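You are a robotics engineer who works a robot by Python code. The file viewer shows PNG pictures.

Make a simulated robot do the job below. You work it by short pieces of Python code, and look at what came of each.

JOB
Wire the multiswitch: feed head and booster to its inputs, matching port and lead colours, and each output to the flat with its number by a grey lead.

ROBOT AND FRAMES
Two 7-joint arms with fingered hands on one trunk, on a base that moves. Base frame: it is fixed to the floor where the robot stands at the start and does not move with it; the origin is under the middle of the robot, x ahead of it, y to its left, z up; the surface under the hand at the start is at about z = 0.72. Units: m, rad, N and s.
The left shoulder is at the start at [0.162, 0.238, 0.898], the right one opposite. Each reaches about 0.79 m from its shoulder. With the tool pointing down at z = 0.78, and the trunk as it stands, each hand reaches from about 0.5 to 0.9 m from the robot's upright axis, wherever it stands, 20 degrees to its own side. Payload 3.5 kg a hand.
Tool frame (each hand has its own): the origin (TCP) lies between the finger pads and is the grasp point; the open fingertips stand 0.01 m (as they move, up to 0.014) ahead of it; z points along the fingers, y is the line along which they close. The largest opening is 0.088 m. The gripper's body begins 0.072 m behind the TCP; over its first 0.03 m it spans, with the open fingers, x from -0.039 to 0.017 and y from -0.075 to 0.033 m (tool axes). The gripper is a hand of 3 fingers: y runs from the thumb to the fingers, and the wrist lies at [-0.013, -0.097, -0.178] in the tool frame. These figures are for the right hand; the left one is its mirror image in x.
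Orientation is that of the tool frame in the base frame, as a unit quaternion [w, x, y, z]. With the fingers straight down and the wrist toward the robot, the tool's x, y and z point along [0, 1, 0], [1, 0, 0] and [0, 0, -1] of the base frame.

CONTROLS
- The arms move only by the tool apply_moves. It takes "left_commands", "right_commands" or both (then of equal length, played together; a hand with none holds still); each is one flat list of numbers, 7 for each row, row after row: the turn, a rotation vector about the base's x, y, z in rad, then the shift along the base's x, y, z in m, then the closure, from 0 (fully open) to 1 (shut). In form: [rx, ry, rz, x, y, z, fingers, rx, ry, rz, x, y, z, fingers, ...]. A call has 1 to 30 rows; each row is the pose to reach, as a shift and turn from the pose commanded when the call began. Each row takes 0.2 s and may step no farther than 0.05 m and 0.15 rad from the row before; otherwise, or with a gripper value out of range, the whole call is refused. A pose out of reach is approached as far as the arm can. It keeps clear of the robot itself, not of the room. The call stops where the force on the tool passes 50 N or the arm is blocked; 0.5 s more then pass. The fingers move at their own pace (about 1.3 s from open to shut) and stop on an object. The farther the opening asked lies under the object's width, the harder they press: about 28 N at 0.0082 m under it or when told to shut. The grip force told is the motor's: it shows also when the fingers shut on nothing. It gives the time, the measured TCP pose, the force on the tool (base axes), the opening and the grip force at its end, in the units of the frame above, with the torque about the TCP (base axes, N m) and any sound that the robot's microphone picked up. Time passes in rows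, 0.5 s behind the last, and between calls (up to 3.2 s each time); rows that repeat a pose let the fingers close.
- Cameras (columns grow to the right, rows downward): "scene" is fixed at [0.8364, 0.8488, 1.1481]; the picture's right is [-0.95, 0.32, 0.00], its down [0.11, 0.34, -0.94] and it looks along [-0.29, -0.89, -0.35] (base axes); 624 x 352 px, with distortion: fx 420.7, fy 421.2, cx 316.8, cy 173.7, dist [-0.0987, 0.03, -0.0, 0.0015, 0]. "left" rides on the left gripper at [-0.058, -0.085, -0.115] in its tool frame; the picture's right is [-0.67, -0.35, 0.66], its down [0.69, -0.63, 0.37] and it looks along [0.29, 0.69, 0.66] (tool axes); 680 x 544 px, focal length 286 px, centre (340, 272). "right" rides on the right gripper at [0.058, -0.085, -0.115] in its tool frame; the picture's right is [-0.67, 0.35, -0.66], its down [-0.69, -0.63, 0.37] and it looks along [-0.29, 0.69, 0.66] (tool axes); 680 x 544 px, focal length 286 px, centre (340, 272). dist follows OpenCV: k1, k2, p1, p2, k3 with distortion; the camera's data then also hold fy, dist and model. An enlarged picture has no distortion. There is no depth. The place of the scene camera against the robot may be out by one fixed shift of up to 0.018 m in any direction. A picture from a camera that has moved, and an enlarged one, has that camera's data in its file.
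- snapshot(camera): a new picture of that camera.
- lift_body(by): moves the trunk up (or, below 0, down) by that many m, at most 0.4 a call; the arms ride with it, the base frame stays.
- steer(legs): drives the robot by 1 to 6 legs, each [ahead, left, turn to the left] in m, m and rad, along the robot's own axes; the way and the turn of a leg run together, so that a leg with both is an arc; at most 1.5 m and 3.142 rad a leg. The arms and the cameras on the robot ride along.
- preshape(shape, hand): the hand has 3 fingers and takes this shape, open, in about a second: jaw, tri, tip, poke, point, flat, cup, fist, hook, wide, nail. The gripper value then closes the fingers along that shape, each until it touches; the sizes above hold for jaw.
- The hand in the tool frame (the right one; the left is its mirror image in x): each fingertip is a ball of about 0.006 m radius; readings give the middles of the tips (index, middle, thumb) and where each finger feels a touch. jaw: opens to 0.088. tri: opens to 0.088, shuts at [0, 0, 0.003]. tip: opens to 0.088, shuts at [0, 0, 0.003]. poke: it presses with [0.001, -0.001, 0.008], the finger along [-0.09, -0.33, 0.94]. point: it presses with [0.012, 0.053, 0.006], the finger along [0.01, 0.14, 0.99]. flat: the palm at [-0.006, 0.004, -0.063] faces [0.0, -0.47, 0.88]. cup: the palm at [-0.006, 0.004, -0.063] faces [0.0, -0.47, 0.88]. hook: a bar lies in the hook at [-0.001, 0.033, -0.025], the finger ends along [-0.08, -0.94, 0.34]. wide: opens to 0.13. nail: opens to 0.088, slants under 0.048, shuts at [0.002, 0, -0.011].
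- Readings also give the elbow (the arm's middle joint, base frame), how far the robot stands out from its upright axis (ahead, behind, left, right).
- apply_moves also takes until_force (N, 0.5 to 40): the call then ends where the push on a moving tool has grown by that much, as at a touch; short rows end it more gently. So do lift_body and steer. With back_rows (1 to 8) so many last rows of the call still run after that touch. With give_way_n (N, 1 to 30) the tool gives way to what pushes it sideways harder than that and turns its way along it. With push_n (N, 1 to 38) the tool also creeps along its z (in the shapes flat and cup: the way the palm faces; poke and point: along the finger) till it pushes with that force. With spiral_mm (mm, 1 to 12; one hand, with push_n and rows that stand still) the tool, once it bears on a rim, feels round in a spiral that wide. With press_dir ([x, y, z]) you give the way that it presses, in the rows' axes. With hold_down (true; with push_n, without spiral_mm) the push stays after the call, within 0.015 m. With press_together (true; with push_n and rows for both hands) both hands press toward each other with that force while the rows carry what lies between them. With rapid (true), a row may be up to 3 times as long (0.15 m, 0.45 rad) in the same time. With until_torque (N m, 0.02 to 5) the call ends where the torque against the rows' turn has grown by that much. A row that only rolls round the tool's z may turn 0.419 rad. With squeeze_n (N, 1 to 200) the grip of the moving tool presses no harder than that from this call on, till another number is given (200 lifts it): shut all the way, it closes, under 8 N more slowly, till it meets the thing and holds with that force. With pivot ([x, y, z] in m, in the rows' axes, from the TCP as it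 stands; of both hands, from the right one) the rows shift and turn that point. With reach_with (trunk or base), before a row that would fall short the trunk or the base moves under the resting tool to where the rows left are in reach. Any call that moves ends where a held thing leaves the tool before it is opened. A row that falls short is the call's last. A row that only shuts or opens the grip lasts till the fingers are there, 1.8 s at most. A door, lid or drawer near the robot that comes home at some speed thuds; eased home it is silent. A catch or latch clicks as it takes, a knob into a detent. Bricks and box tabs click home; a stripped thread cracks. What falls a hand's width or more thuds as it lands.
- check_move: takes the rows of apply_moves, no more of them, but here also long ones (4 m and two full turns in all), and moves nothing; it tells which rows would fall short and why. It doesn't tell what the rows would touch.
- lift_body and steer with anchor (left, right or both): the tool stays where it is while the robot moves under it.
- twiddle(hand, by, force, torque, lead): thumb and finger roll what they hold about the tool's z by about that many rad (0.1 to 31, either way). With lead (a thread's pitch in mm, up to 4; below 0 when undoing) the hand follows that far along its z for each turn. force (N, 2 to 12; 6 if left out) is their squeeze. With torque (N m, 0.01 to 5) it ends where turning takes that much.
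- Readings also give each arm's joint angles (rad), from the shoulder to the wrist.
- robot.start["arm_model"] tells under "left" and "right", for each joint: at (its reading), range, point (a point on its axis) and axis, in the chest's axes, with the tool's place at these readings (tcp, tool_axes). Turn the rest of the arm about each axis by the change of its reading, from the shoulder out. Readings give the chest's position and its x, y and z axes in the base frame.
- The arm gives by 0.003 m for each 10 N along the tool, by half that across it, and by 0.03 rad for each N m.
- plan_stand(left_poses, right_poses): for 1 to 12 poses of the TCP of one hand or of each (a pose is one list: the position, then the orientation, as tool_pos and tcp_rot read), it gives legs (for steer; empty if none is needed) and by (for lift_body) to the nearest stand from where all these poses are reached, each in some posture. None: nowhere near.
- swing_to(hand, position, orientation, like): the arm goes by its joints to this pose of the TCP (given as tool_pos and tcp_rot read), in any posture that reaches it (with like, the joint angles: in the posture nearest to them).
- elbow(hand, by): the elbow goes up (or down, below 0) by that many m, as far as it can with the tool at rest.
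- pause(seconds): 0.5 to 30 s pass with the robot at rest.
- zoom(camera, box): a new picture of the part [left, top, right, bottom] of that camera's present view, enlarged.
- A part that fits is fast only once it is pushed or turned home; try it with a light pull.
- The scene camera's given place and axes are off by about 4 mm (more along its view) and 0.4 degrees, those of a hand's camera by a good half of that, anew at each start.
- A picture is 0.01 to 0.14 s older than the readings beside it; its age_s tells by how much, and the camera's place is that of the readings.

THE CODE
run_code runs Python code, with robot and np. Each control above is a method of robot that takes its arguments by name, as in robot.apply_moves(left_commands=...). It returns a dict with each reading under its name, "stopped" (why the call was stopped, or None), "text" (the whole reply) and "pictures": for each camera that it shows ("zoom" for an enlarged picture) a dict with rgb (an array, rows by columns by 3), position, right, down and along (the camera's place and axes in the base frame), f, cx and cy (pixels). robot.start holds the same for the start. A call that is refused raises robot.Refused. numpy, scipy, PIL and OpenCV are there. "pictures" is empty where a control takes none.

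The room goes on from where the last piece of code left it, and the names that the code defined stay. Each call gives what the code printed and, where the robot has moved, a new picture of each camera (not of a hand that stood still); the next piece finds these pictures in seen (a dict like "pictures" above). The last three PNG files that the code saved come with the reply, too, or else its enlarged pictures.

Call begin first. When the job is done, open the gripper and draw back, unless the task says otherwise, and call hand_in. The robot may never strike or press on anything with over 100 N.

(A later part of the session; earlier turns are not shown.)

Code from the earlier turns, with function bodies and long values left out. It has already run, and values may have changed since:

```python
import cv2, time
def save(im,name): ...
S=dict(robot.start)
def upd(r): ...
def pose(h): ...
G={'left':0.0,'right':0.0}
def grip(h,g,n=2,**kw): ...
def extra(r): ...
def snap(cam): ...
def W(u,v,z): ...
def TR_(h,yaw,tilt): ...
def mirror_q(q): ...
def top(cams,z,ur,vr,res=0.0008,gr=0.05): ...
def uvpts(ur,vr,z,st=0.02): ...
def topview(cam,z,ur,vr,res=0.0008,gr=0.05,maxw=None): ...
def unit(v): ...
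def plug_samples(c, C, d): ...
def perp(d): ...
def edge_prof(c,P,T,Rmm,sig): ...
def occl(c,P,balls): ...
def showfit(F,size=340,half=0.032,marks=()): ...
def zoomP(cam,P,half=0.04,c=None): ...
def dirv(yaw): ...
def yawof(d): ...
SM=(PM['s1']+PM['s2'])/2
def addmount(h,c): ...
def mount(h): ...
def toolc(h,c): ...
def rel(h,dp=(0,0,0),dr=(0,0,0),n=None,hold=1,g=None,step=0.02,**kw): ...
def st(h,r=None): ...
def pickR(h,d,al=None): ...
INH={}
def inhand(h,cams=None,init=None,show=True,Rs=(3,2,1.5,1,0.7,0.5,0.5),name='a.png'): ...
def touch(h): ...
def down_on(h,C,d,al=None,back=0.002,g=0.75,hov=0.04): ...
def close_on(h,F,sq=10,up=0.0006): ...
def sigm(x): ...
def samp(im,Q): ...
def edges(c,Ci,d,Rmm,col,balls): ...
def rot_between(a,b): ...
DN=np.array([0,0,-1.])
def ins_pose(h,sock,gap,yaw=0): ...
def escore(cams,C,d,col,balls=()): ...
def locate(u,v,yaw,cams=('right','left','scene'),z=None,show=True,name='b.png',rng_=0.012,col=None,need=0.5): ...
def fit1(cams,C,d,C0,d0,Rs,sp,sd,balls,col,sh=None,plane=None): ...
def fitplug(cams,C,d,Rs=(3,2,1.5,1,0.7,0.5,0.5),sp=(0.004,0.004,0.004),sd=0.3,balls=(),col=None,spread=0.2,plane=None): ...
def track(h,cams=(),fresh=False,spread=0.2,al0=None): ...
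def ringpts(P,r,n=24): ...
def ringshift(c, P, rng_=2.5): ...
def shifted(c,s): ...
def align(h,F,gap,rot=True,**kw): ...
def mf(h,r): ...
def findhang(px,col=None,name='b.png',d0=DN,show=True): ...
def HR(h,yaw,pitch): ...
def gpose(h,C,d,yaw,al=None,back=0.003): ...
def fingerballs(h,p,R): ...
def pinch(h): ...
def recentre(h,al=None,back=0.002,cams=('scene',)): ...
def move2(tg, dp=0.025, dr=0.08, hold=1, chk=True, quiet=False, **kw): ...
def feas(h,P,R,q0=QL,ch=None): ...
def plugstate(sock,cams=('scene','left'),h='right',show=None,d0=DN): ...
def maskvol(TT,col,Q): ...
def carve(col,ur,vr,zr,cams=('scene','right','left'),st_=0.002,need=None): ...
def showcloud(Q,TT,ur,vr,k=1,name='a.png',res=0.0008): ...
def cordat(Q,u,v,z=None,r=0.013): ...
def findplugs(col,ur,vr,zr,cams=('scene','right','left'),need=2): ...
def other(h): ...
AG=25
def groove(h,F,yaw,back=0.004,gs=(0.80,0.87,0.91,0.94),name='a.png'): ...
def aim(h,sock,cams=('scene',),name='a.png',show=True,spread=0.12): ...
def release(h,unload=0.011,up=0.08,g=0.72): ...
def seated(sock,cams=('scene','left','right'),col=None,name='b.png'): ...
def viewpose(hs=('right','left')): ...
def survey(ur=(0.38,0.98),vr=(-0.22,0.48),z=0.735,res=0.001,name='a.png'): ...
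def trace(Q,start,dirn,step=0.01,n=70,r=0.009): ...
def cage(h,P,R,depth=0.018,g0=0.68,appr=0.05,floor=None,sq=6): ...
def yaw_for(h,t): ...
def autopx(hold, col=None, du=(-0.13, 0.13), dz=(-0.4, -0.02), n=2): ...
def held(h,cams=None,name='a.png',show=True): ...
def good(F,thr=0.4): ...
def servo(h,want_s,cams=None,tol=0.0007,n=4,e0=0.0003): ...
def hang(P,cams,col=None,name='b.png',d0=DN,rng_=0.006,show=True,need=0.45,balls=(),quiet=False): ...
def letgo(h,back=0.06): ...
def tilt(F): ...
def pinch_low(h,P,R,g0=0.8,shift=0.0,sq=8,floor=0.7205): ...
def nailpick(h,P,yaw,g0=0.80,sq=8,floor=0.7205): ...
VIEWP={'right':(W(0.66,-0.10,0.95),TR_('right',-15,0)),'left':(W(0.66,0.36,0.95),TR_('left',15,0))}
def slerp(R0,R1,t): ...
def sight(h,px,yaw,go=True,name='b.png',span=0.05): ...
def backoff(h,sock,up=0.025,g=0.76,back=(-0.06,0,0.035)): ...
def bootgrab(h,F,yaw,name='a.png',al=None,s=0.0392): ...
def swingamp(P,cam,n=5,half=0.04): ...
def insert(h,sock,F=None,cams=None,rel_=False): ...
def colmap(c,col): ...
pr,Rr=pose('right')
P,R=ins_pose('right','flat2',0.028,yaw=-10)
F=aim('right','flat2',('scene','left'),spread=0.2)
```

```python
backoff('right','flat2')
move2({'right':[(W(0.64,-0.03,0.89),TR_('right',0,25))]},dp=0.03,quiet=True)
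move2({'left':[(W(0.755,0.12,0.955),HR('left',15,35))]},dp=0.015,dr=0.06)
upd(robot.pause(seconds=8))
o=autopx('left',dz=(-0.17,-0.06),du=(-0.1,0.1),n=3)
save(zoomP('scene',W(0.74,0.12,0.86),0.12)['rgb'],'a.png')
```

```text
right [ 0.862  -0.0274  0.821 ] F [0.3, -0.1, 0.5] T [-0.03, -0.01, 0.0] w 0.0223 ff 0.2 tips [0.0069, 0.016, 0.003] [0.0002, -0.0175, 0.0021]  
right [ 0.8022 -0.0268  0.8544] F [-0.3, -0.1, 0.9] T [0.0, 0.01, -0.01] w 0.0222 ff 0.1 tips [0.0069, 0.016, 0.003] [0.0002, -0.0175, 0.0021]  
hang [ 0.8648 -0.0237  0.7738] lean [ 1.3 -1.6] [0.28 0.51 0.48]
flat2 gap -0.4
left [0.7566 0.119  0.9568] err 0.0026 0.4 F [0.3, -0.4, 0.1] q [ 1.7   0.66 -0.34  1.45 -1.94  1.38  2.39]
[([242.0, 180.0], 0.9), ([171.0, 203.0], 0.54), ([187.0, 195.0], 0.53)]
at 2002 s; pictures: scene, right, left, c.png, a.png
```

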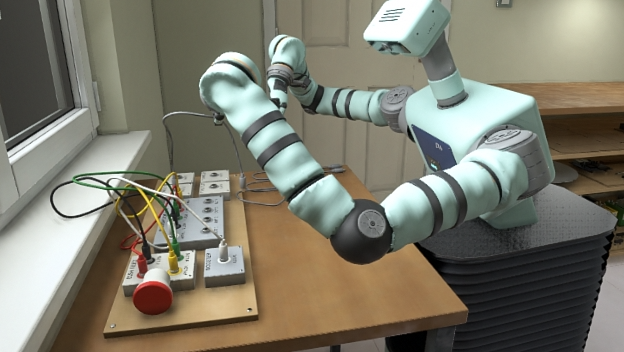

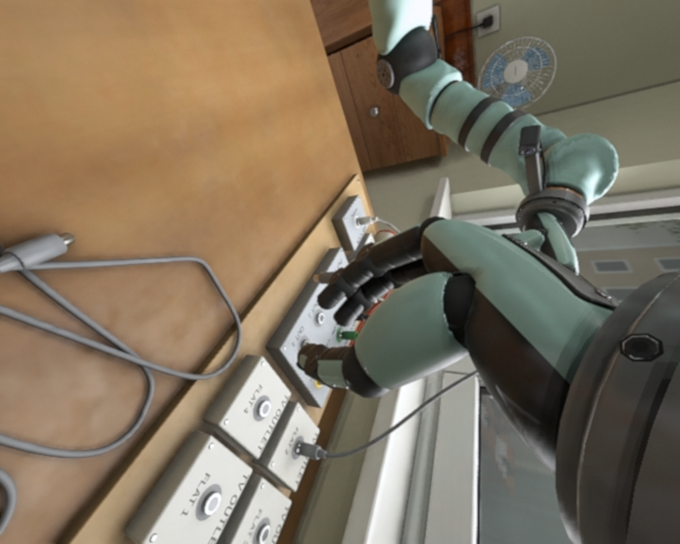

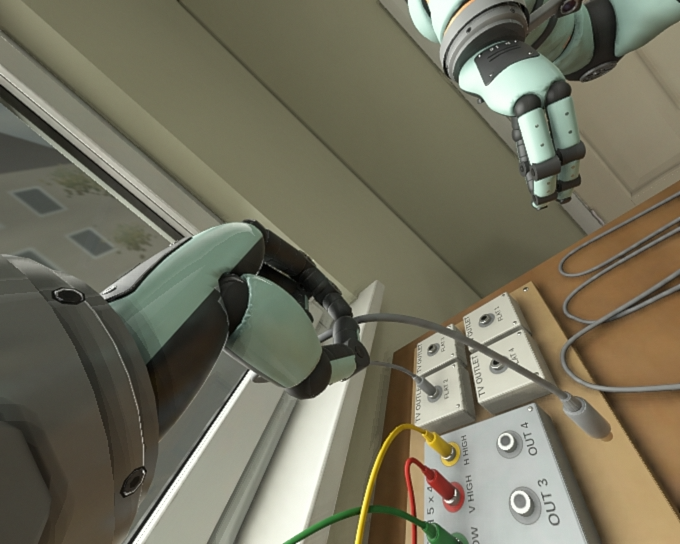

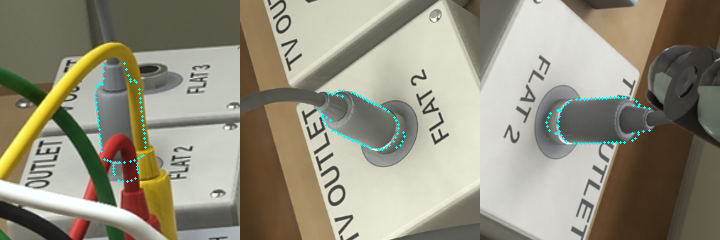

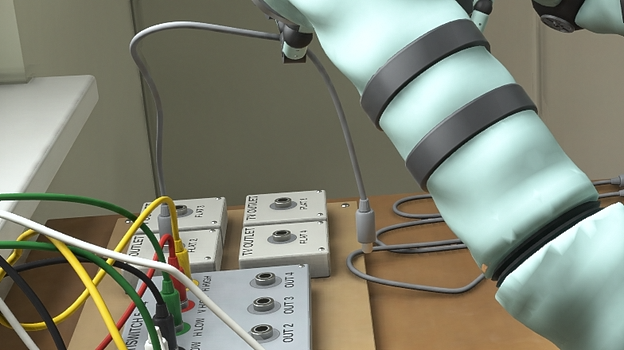

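```python
def bootgrab(h,F,yaw,name='a.png',al=None,s=0.0395):
    al=al or AG; dd=unit(F['d']+DN*0.6)
    P,R=gpose(h,F['C'],dd,yaw,al=al,back=0); P=P-F['d']*(s-SM); fw=unit(R[:,2]*[1,1,0])
    if abs(G[h]-0.62)>0.03: grip(h,0.62,2,squeeze_n=200)
    move2({h:[(P-fw*0.04,R),(P,R)]},dp=0.012,quiet=True); upd(robot.pause(seconds=1.5))
    INH[h]=(R.T@(F['C']-P),R.T@F['d'])
    servo(h,s,tol=0.002,n=2); grip(h,0.69,2); grip(h,0.75,2); upd(robot.pause(seconds=1.5)); servo(h,s,tol=0.0015,n=3)
    for g in (0.82,0.88,0.94,1.0): grip(h,g,2,squeeze_n=6)
    upd(robot.pause(seconds=1)); F=held(h,(other(h),),name=name)
    T=np.array(S[h+'_fingertips']); Ct,dt=INH[h]
    F['ok']=bool(good(F,0.33) and T[0,1]>-0.002 and T[1,1]>0.0035 and -0.43<dt[1]<0.12 and 0.034<SM+(Ct[2]-0.003)/dt[2]<0.044); print('grasp ok',F['ok'])
    return F
F=sight('right',o[0][0],0)
F=bootgrab('right',F,0)
```

```text
hang [0.7088 0.0989 0.8116] lean [-0.4  0.1] [0.5  0.5  0.43]
  off [ 0.7  0.3 -0.1] [0.47 0.47 0.14];
  off [ 1.1 -0.2 -1.2] [0.46 0.47 0.19];  off [-0.3  0.4  0.2] [0.49 0.49 0.12];
hang [0.7127 0.1008 0.8102] lean [ 9.  -9.7] [0.18 0.08 0.13]
Traceback (most recent call last):
  File "code187", line 14, in <module>
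    F=bootgrab('right',F,0)
  File "code187", line 9, in bootgrab
    upd(robot.pause(seconds=1)); F=held(h,(other(h),),name=name)
                                   ~~~~^^^^^^^^^^^^^^^^^^^^^^^^^
  File "code82", line 27, in held
    F=hang(p+R@INH[h][0],('scene',h)+tuple(cams or ()),d0=R@INH[h][1],rng_=0.003,need=0.25,balls=fingerballs(h,p,R),show=False)
  File "code83", line 38, in hang
    assert F['q'].max()>need,'poor fit'
           ^^^^^^^^^^^^^^^^^
AssertionError: poor fit
at 2019 s; pictures: scene, right, b.png
```

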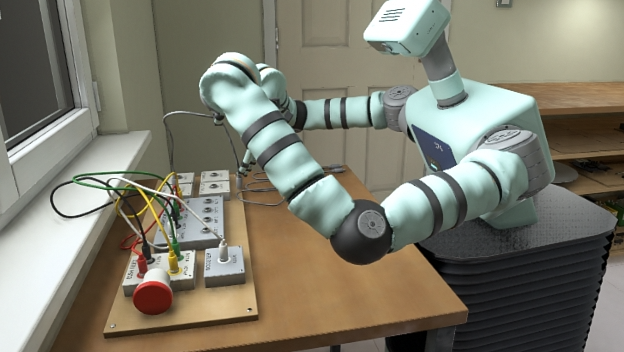

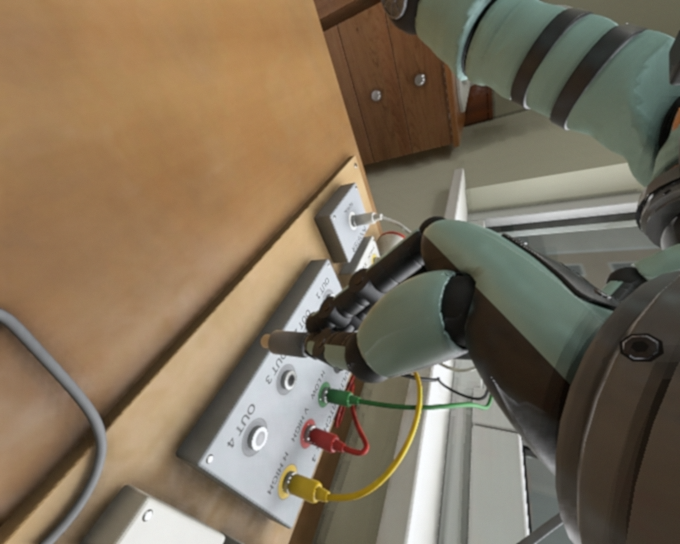

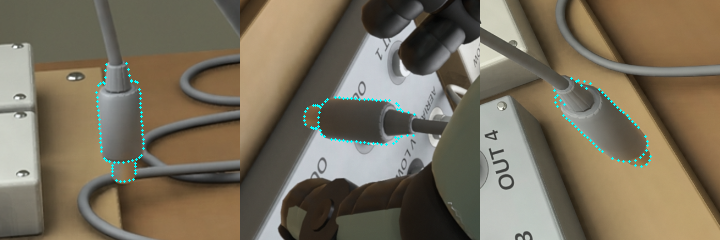

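```python
st('right'); print(S['right_fingertips']); p=pose('right')[0]
ims=[cv2.resize(zoomP(k,p-[0,0,0.012],0.03)['rgb'],(int(400*(624/352 if k=='scene' else 680/544)),400)) for k in ('scene','right','left')]
save(np.hstack(ims),'a.png')
```

```text
right [0.7053 0.0977 0.8344] F [-0.4, 0.5, 0.3] T [0.01, 0.0, 0.02] w 0.0 ff 2.6 tips [0.0062, -0.002, 0.0017] [0.0004, -0.0104, 0.0016] 
[[0.0062, -0.002, 0.0017], [-0.0068, 0.0015, 0.0041], [0.0004, -0.0104, 0.0016]]
at 2019 s; pictures: a.png
```

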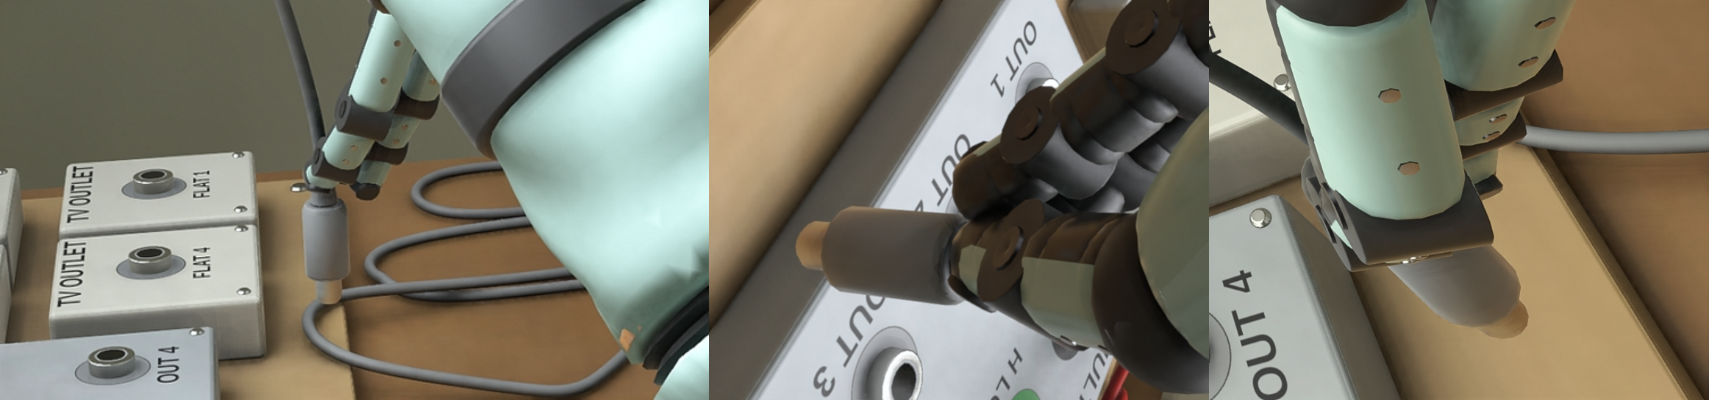

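```python
def bootgrab(h,F,yaw,name='a.png',al=None,s=0.0395,e0=0.0015):
    al=al or AG; dd=unit(F['d']+DN*0.6)
    P,R=gpose(h,F['C'],dd,yaw,al=al,back=0); P=P-F['d']*(s-SM); fw=unit(R[:,2]*[1,1,0])
    if abs(G[h]-0.62)>0.03: grip(h,0.62,2,squeeze_n=200)
    move2({h:([(P-fw*0.04,R)] if np.linalg.norm(pose(h)[0]-P)>0.02 else [])+[(P,R)]},dp=0.012,quiet=True); upd(robot.pause(seconds=1.5))
    INH[h]=(R.T@(F['C']-P),R.T@F['d'])
    servo(h,s,tol=0.002,n=2,e0=e0); grip(h,0.69,2); grip(h,0.75,2); upd(robot.pause(seconds=1.5)); servo(h,s,tol=0.0012,n=3,e0=e0)
    for g in (0.82,0.88,0.94,1.0): grip(h,g,2,squeeze_n=6)
    upd(robot.pause(seconds=1)); F=held(h,(other(h),),name=name)
    T=np.array(S[h+'_fingertips']); Ct,dt=INH[h]
    F['ok']=bool(good(F,0.33) and T[0,1]>-0.002 and T[1,1]>0.0035 and -0.43<dt[1]<0.12 and 0.034<SM+(Ct[2]-0.003)/dt[2]<0.044); print('grasp ok',F['ok'])
    return F
grip('right',0.62,3,squeeze_n=200); upd(robot.pause(seconds=6))
c0=snap('right'); p,Rt=toolc('right',c0)
F=hang(W(0.709,0.099,0.8116),('scene','right'),balls=fingerballs('right',p,Rt),need=0.35)
assert good(F,0.35)
F=bootgrab('right',F,0,s=0.039)
```

```text
hang [0.7116 0.1002 0.8098] lean [-5.9 -0.4] [0.47 0.49]
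  off [ 0.5 -0.8 -0.2] [0.42 0.44 0.08];
  off [ 0.4 -0.7 -0.3] [0.41 0.46 0.21];
hang [0.717  0.1    0.8091] lean [  7.2 -13.4] [0.45 0.49 0.15]
held alpha 14 side -13 boot xy [1.1 3.4] s 39.6 tips [ 9.  5. -8.  1. -2. -5.] 2.8
grasp ok False
at 2038 s; pictures: scene, right, b.png, a.png
```

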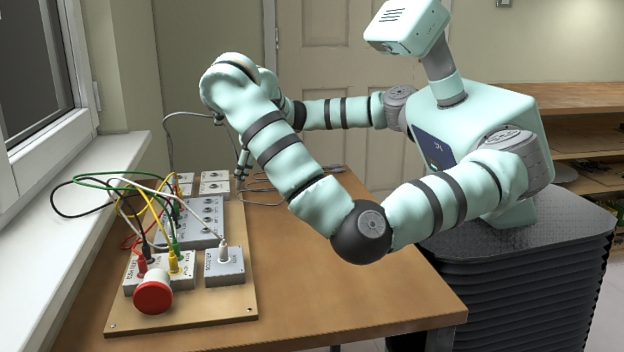

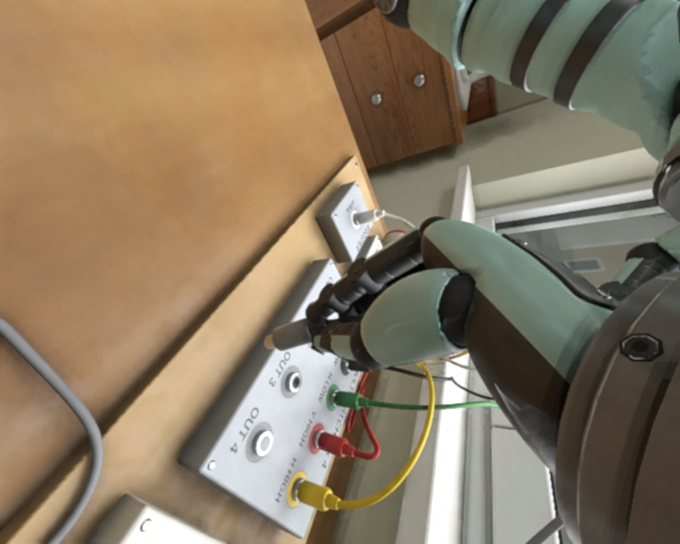

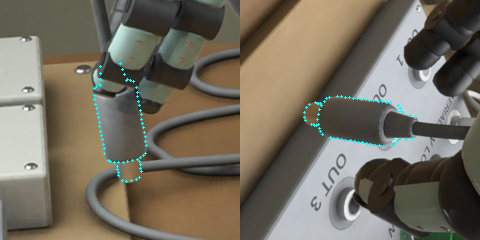

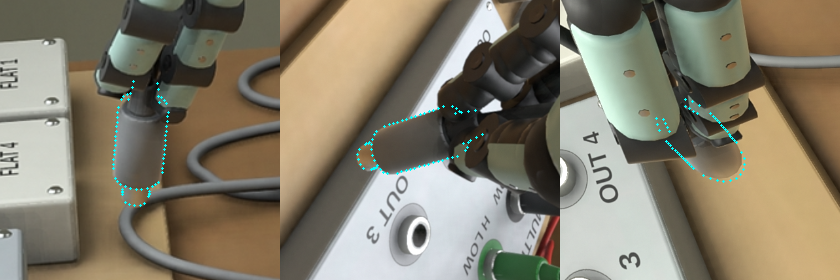

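```python
P,R=ins_pose('right','out2',0.025,yaw=-10)
pr,Rr=pose('right')
move2({'right':[(pr+[0,0,0.02],Rr),(P+[0,0,0.02],R),(P,R)],
       'left':[(W(0.76,0.15,0.95),HR('left',15,40)),(W(0.835,0.21,0.92),HR('left',10,45)),(W(0.835,0.21,0.895),HR('left',10,45))]},dp=0.012,dr=0.06)
upd(robot.pause(seconds=1))
F=aim('right','out2',('scene','left'),spread=0.2); st('right'); print(S['right_fingertips'])
```

```text
right [0.7857 0.1492 0.8275] err 0.0014 0.3 F [-0.1, 1.0, 0.2] q [ 1.69  0.65 -0.61  1.43 -2.17  1.4   2.25]
left [0.8345 0.2111 0.8952] err 0.0012 0.2 F [0.2, 0.2, -0.1] q [ 1.62  0.66 -0.23  0.98 -1.63  1.5   1.7 ]
t 2043.1 tip-sock [ 5.1  1.3 24.3] lean [6.5 2.1] alpha 8 side -10 [ 3.3  0.6 20.8] [0.02 0.44 0.53] [99, 17, 13]
right [0.7858 0.1491 0.8274] F [0.8, -0.6, 0.3] T [0.01, -0.02, 0.02] w 0.0001 ff 4.4 tips [0.0083, 0.0034, 0.0047] [-0.0016, -0.0034, 0.0031] 
[[0.0083, 0.0034, 0.0047], [-0.0076, 0.0006, 0.0031], [-0.0016, -0.0034, 0.0031]]
at 2043 s; pictures: scene, right, left, a.png
```

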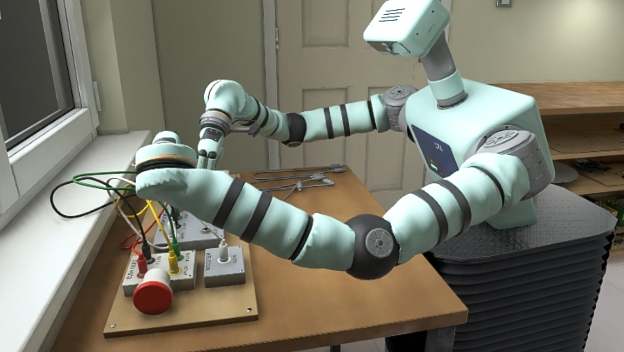

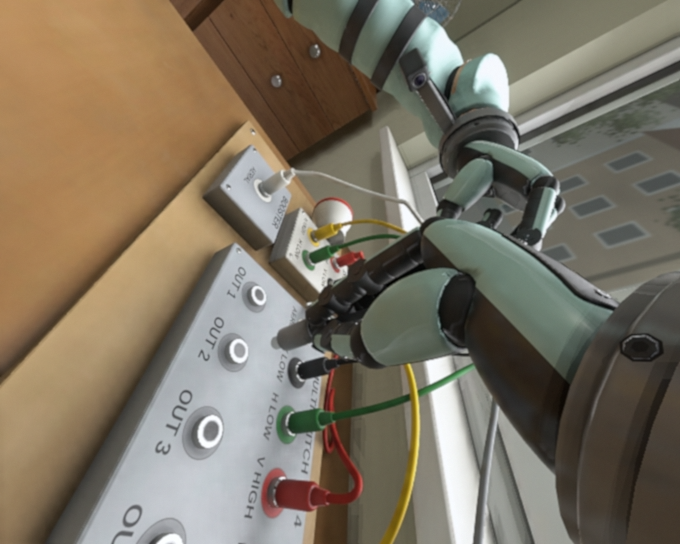

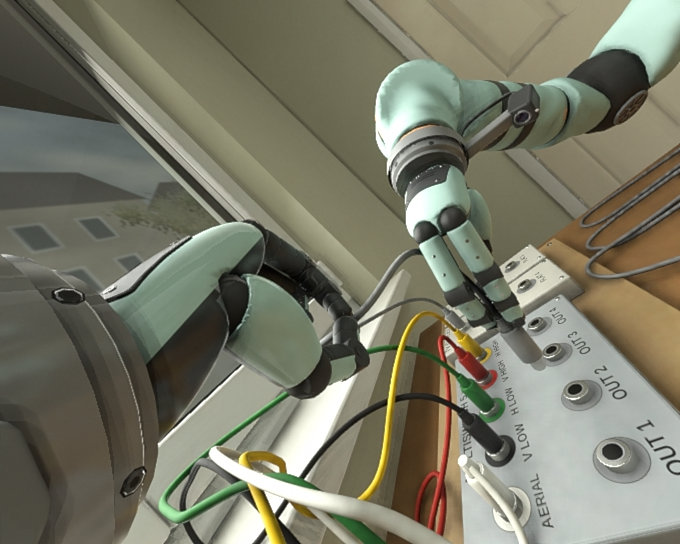

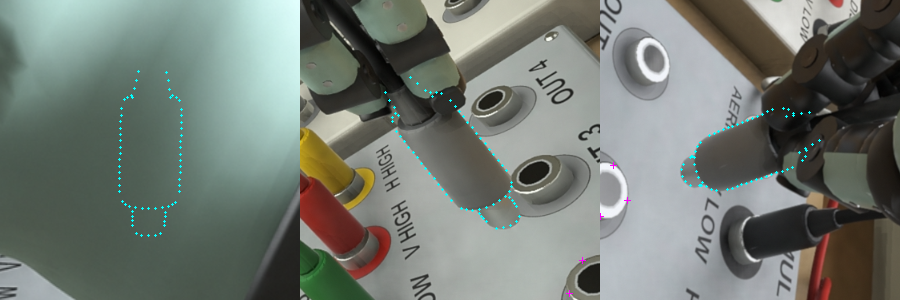

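```python
F=aim('right','out2',('left',),spread=0.15,show=False)
insert('right','out2',F,cams=('left',))
```

```text
t 2043.1 tip-sock [ 5.   1.3 24.3] lean [6.5 2.1] alpha 8 side -10 [ 3.4  0.6 20.8] [0.47 0.55] [17, 14]
t 2044.3 tip-sock [0.2 0.6 4.7] lean [0.3 0.5] alpha 8 side -10 [ 3.2  0.8 21.2] [0.48 0.54] [14, 12]
t 2048.0 tip-sock [-0.1 -0.4 -4.6] lean [ 2.7 -0.1] alpha 5 side -10 [ 4.   1.  23.5] [0.45 0.44] [11, 11]
t 2049.4 tip-sock [ 0.3  0.3 -9.1] lean [ 5.3 -2.2] alpha 2 side -11 [ 2.4  3.  25.4] [0.36 0.52] [9, 9]
-2.2:2 -2.5:3 -3.0:5 -5.4:7 -5.0:10 -6.1:13 -6.5:15 -9.7:13* heard: snap [-2.3 -0.4 13.4]
at 2052 s; pictures: scene, right, c.png
```

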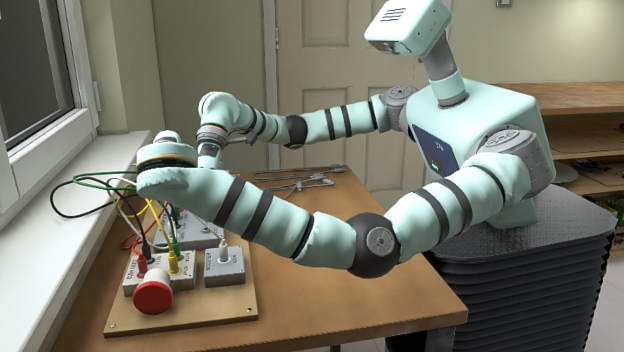

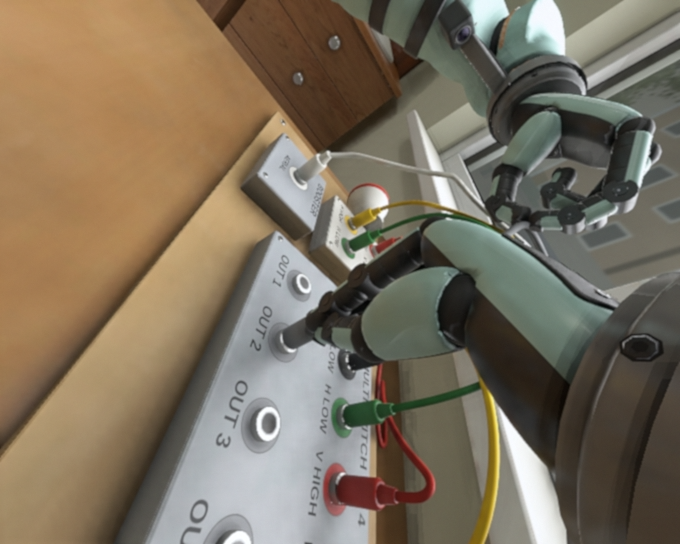

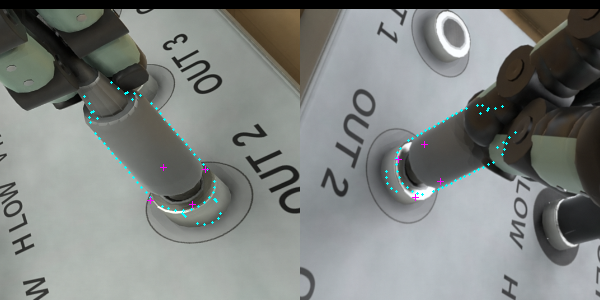

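```python
r=rel('right',[0,0,-0.002],hold=2); print(mf('right',r),extra(r))
release('right',up=0.012,g=0.74)
p=pose('right')[0]
save(np.hstack([cv2.resize(zoomP(k,p,0.05)['rgb'],(600,480)) for k in ('right','left')]),'a.png')
```

```text
[-0.93, -0.86, 17.45] 
right [0.7841 0.1483 0.8072] F [-0.3, 0.2, -0.4] T [0.02, 0.03, 0.01] w 0.0253 ff 0.1 tips [0.0068, 0.017, 0.0028] [0.0001, -0.0184, 0.0025]
at 2056 s; pictures: scene, right, a.png
```

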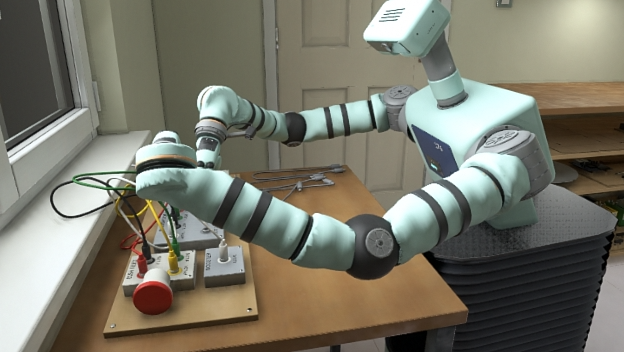

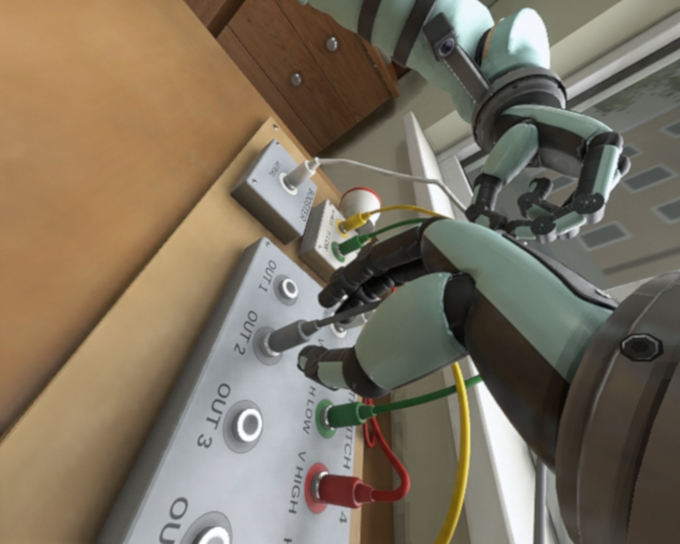

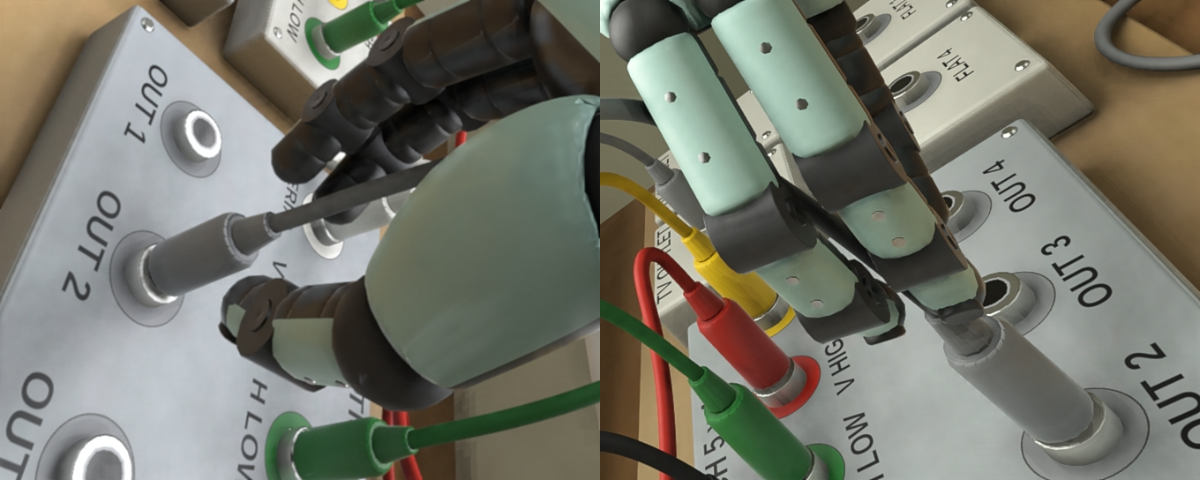

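```python
r=rel('right',W(-0.06,0,0.04)-W(0,0,0),step=0.012,until_force=4); st('right',r)
seated('out2',cams=('left','right'),name='c.png')
move2({'left':[(W(0.865,0.185,0.885),HR('left',20,40))]},dp=0.008)
grip('left',0.5,3,squeeze_n=200); p,R_=pose('left'); rel('left',-R_[:,2]*0.05+[0,0,0.02],step=0.015)
move2({'left':[(W(0.76,0.28,0.98),HR('left',10,15))]},dp=0.03,quiet=True)
viewpose()
survey((0.39,0.98),(-0.22,0.25),0.74,res=0.0008)
```

```text
right [0.7238 0.1477 0.8474] F [0.0, 0.1, 0.5] T [0.01, 0.0, -0.01] w 0.0253 ff 0.1 tips [0.0068, 0.017, 0.0028] [0.0001, -0.0184, 0.0025]  
hang [0.7856 0.1551 0.7739] lean [-0.2 -3.4] [0.35 0.39]
out2 gap -0.3
left [0.8651 0.1844 0.885 ] err 0.0006 0.5 F [-0.2, 0.0, 0.7] q [ 1.66  0.62 -0.28  0.98 -1.75  1.31  1.89]
at 2071 s; pictures: scene, right, left, c.png, a.png
```

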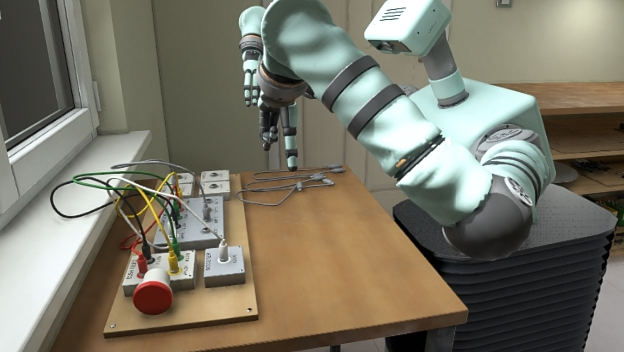

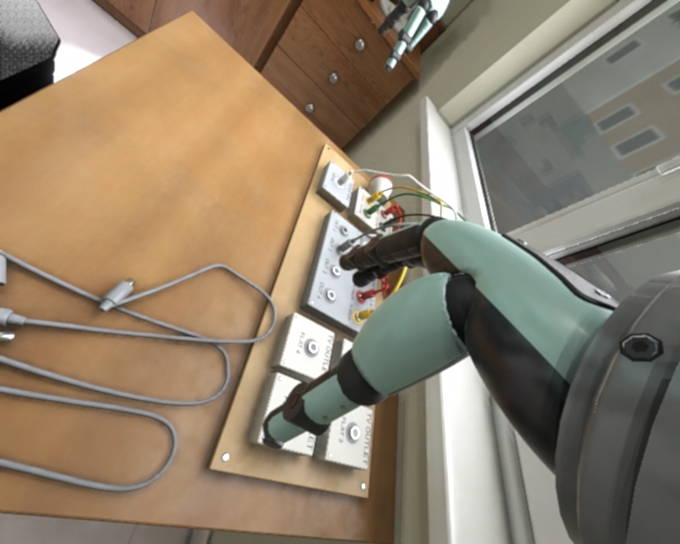

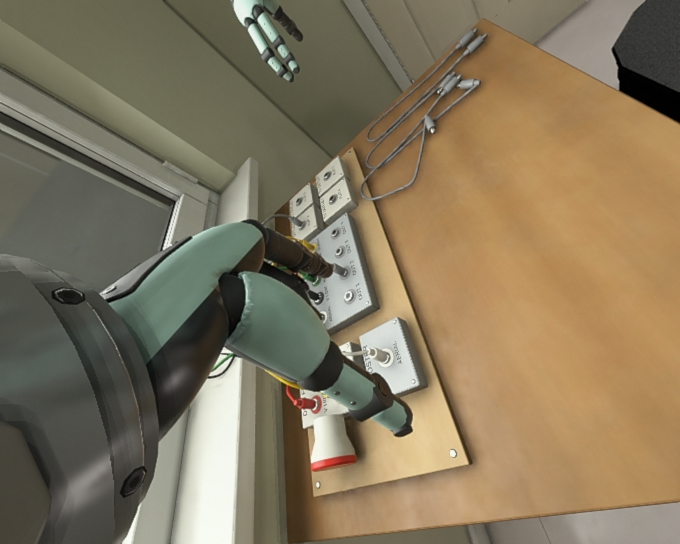

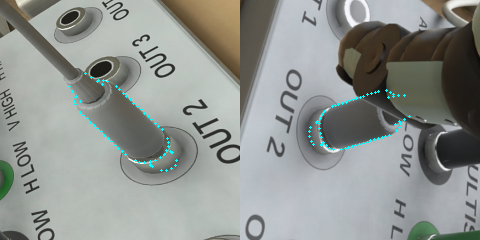

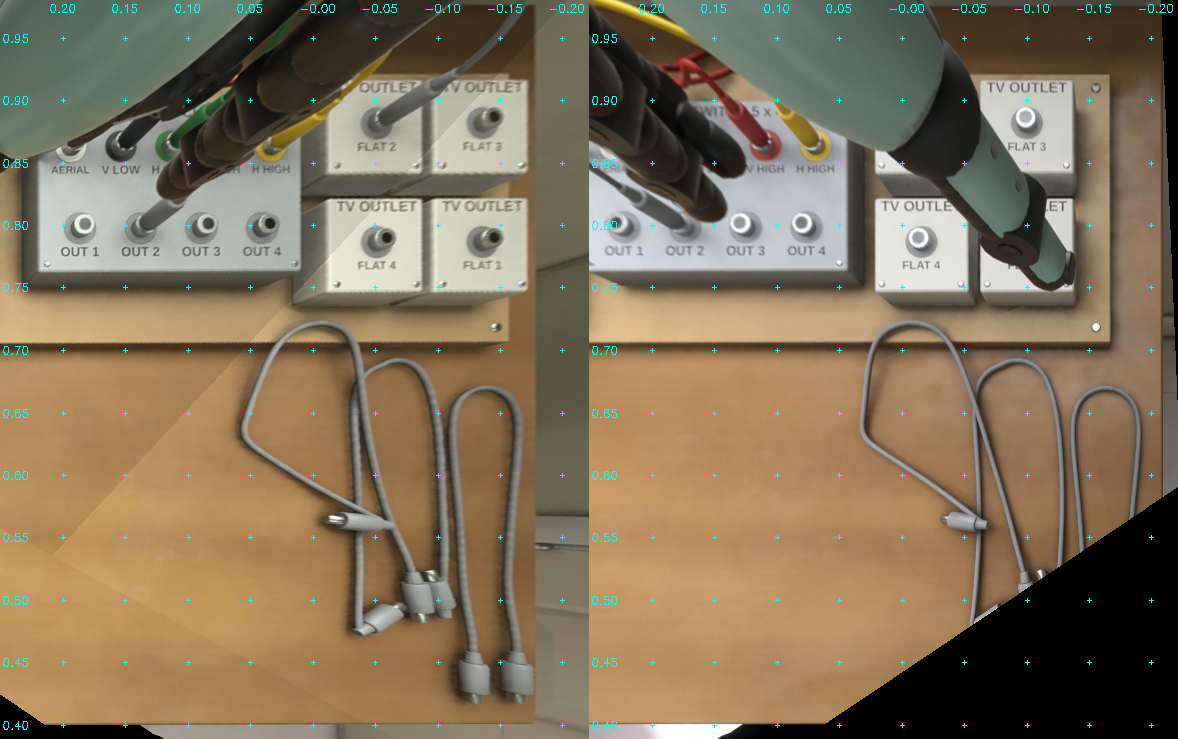

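```python
ur,vr=(0.62,0.70),(0.0,0.06)
Q,TT=carve('grey',ur,vr,(0.721,0.75),st_=0.0015)
P,t=cordat(Q,0.66,0.03,0.728,r=0.012); yw=yaw_for('left',t); print(yw)
move2({'right':[(W(0.62,-0.22,0.96),VIEWP['right'][1])]},dp=0.04,quiet=True)
move2({'left':[(W(0.65,0.10,0.86),TR_('left',yw,0))]},dp=0.04,quiet=True)
nailpick('left',P,yw)
rel('left',[0,0,0.05],step=0.008)
save(zoomP('right',W(0.62,0.0,0.75),0.13)['rgb'],'a.png')
```

```text
cord [0.6612 0.0364 0.728 ] [ 0.97 -0.19  0.15] 207
-10.870511120884274
down [0.6623 0.0352 0.7151] True
left [0.6631 0.035  0.731 ] F [1.0, 0.2, 0.4] T [-0.01, 0.0, -0.02] w 0.0 ff 7.7 tips [-0.0029, 0.0029, -0.0105] [-0.0023, -0.008, -0.0112]
at 2087 s; pictures: scene, right, left, a.png
```

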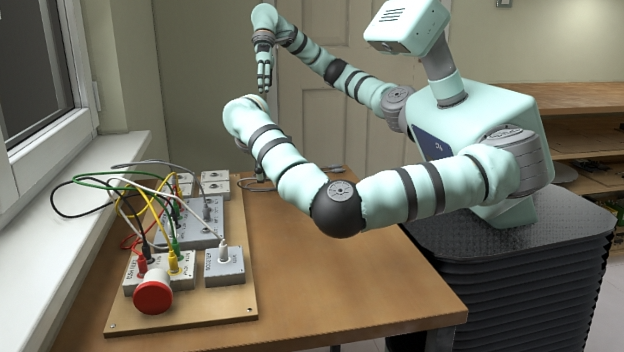

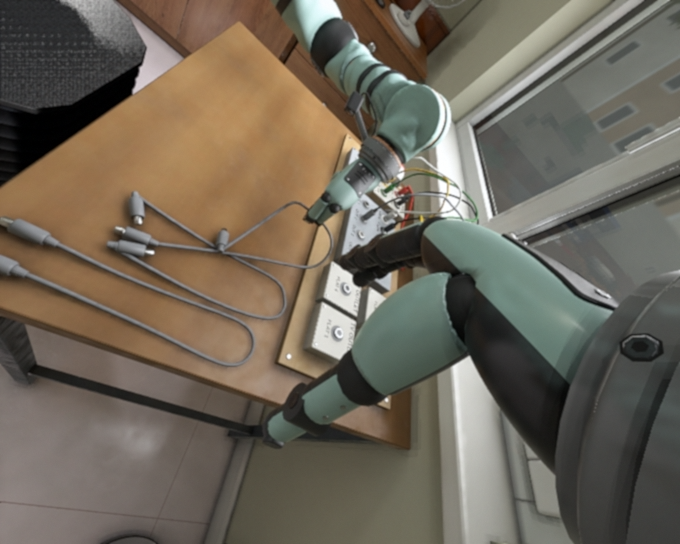

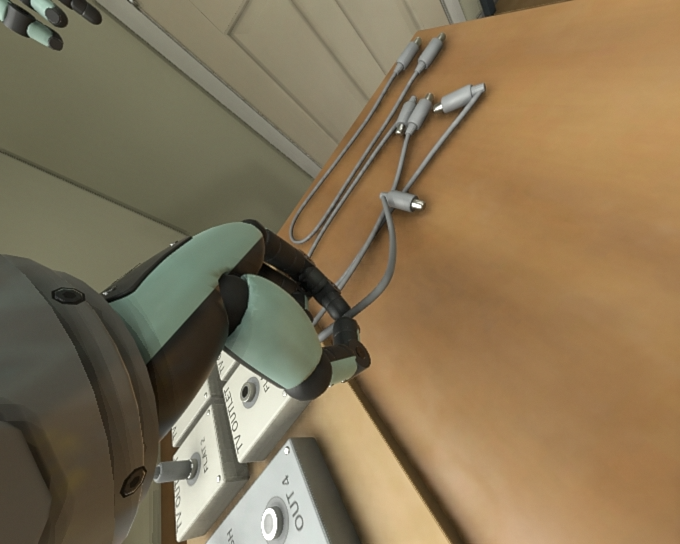

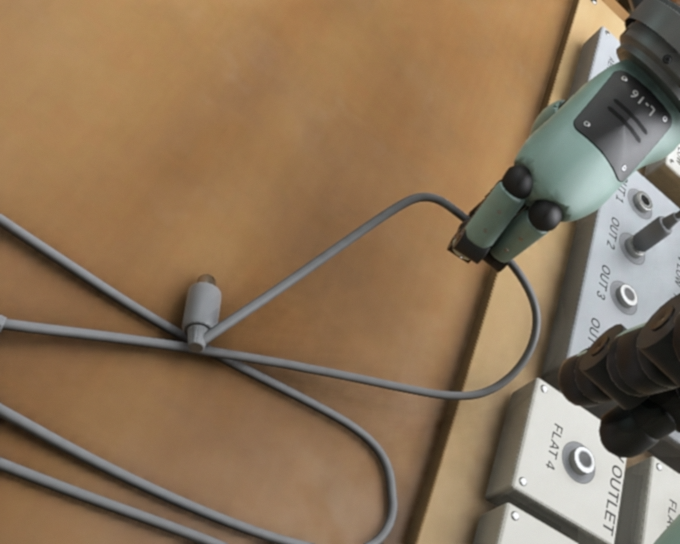

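```python
move2({'left':[(W(0.64,0.03,0.86),HR('left',-10,10)),(W(0.61,0.03,0.98),HR('left',-10,30)),(W(0.61,0.08,1.09),HR('left',-14,42)),(W(0.65,0.19,1.12),HR('left',-25,42))]},dp=0.011,dr=0.06)
move2({'right':[(W(0.62,-0.04,0.92),TR_('right',15,15))]},dp=0.04,quiet=True)
upd(robot.pause(seconds=18))
o=autopx('left',dz=(-0.40,-0.22),du=(-0.07,0.07),n=2)
save(zoomP('scene',W(0.68,0.19,0.87),0.15)['rgb'],'a.png')
F=sight('right',o[0][0],15)
```

```text
left [0.6467 0.1898 1.1186] err 0.0036 0.2 F [0.3, -0.1, -0.5] q [ 2.06  0.7  -0.25  1.01 -1.54  2.1   1.76]
[([261.0, 186.0], 0.84), ([246.0, 189.0], 0.31)]
hang [0.675  0.1834 0.8341] lean [-0.9 -2.1] [0.49 0.54]
at 2122 s; pictures: scene, right, left, a.png, b.png
```

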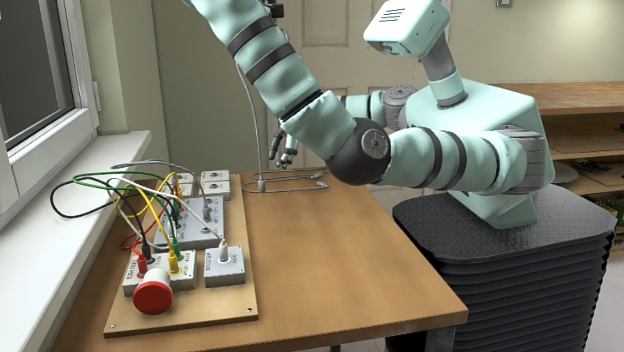

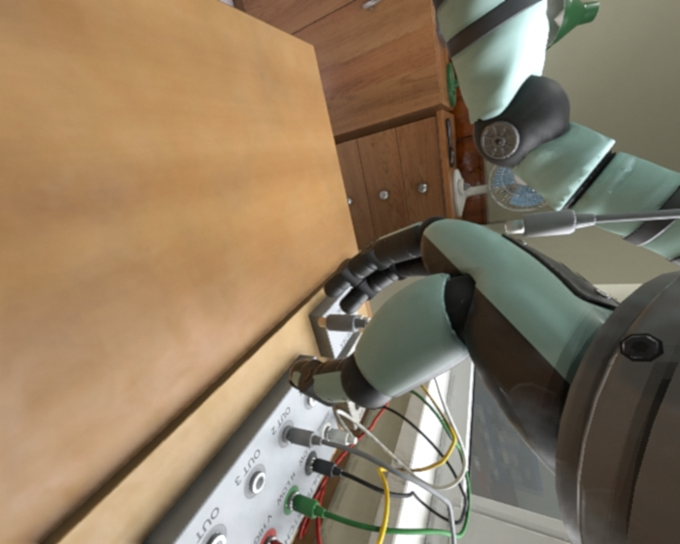

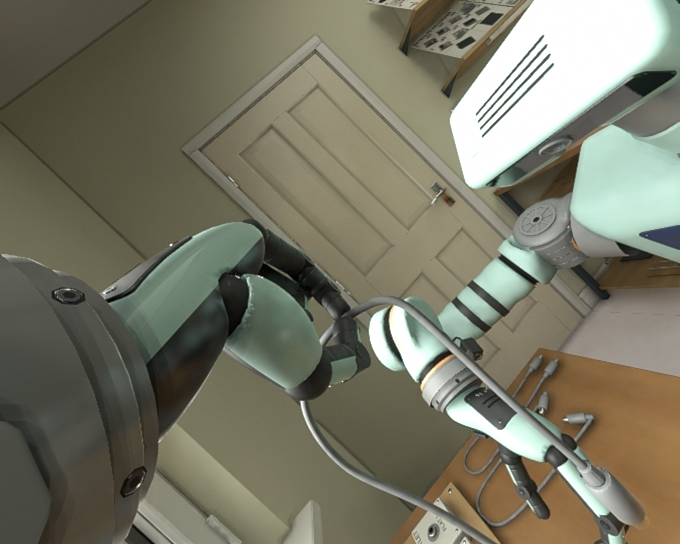

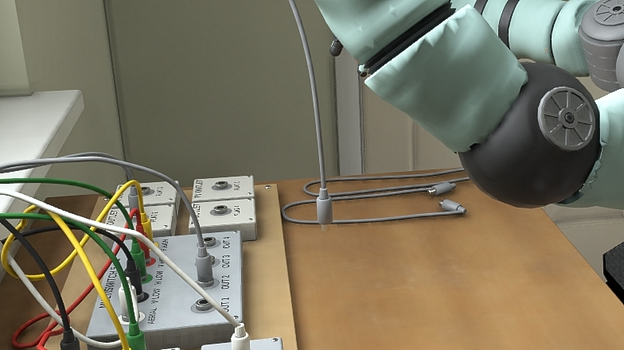

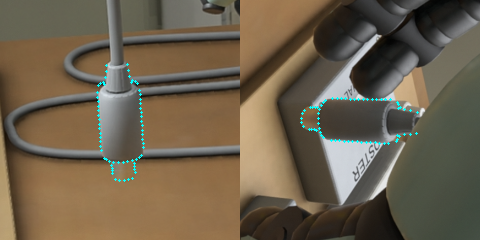

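```python
F=bootgrab('right',F,15,s=0.0395,e0=0.0007)
```

```text
off [-2.4  2.4  0.8] [0.42 0.5 ];  off [-0.3  0.2  0.6] [0.44 0.49];
  off [-0.3  0.2  0.6] [0.45 0.49];
hang [0.6813 0.1917 0.8337] lean [10.3 -1.9] [0.52 0.43]
held alpha 15 side -4 boot xy [-0.7  4.1] s 41.0 tips [ 7.  3. -8.  2. -1. -5.] 4.9
grasp ok False
at 2137 s; pictures: scene, right, a.png
```

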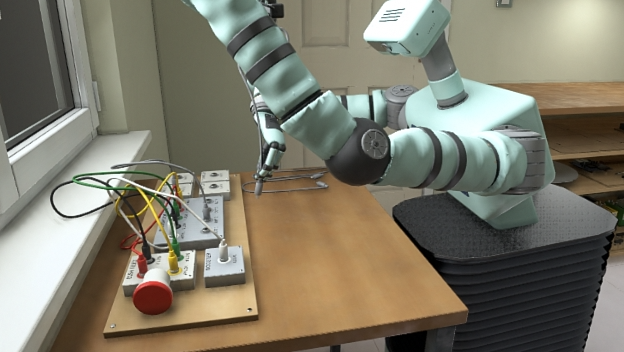

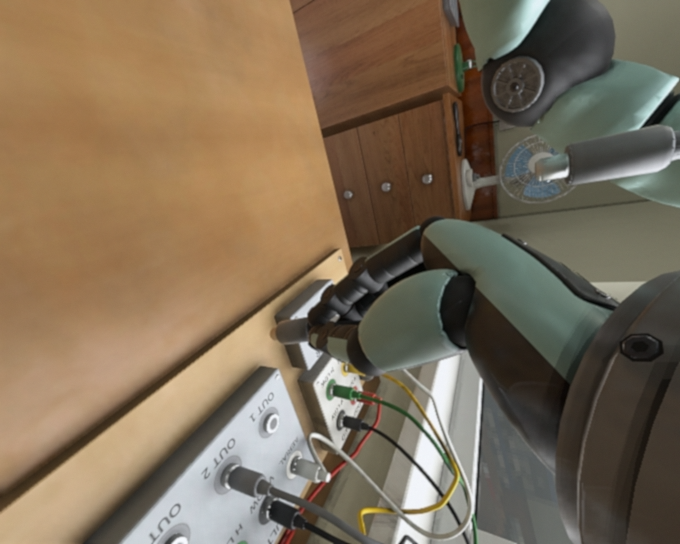

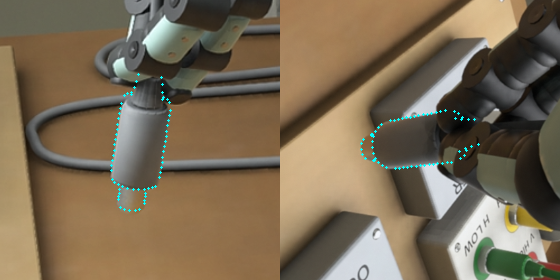

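```python
pr,Rr=pose('right')
P,R=ins_pose('right','flat3',0.028,yaw=-10)
move2({'right':[(pr+W(0,-0.05,0.03)-W(0,0,0),Rr),(W(0.75,-0.04,0.88),slerp(Rr,R,0.5)),(W(0.83,-0.11,0.86),R),(P,R)],
       'left':[(W(0.66,0.21,1.08),HR('left',-15,30)),(W(0.72,0.12,1.03),HR('left',0,15)),(W(0.775,0.065,0.98),TR_('left',15,5)),(W(0.785,0.045,0.965),TR_('left',15,5))]},dp=0.015,dr=0.06)
upd(robot.pause(seconds=1))
F=aim('right','flat3',('scene','left'),spread=0.2); st('right'); print(S['right_fingertips'])
```

```text
right [ 0.8621 -0.1072  0.8335] err 0.0012 0.2 F [0.3, 0.0, -0.4] q [ 1.81  0.97 -0.72  0.86 -1.89  1.69  1.43]
left [0.7855 0.0449 0.9654] err 0.0007 0.3 F [0.2, -0.9, -0.6] q [ 2.33  0.34 -0.79  0.58 -2.15  1.77  2.04]
t 2145.8 tip-sock [ 3.  -1.1 27.6] lean [  5.9 -11.9] alpha 6 side -14 [ 4.2  5.7 24.9] [0.27 0.15 0.23] [99, 17, 16]
right [ 0.8621 -0.1075  0.8337] F [-0.8, 0.6, -0.6] T [-0.03, 0.01, 0.02] w 0.0 ff 3.5 tips [0.0066, 0.0008, 0.0028] [0.0, -0.0029, 0.0011] 
[[0.0066, 0.0008, 0.0028], [-0.0082, 0.001, 0.0032], [0.0, -0.0029, 0.0011]]
at 2146 s; pictures: scene, right, left, a.png
```

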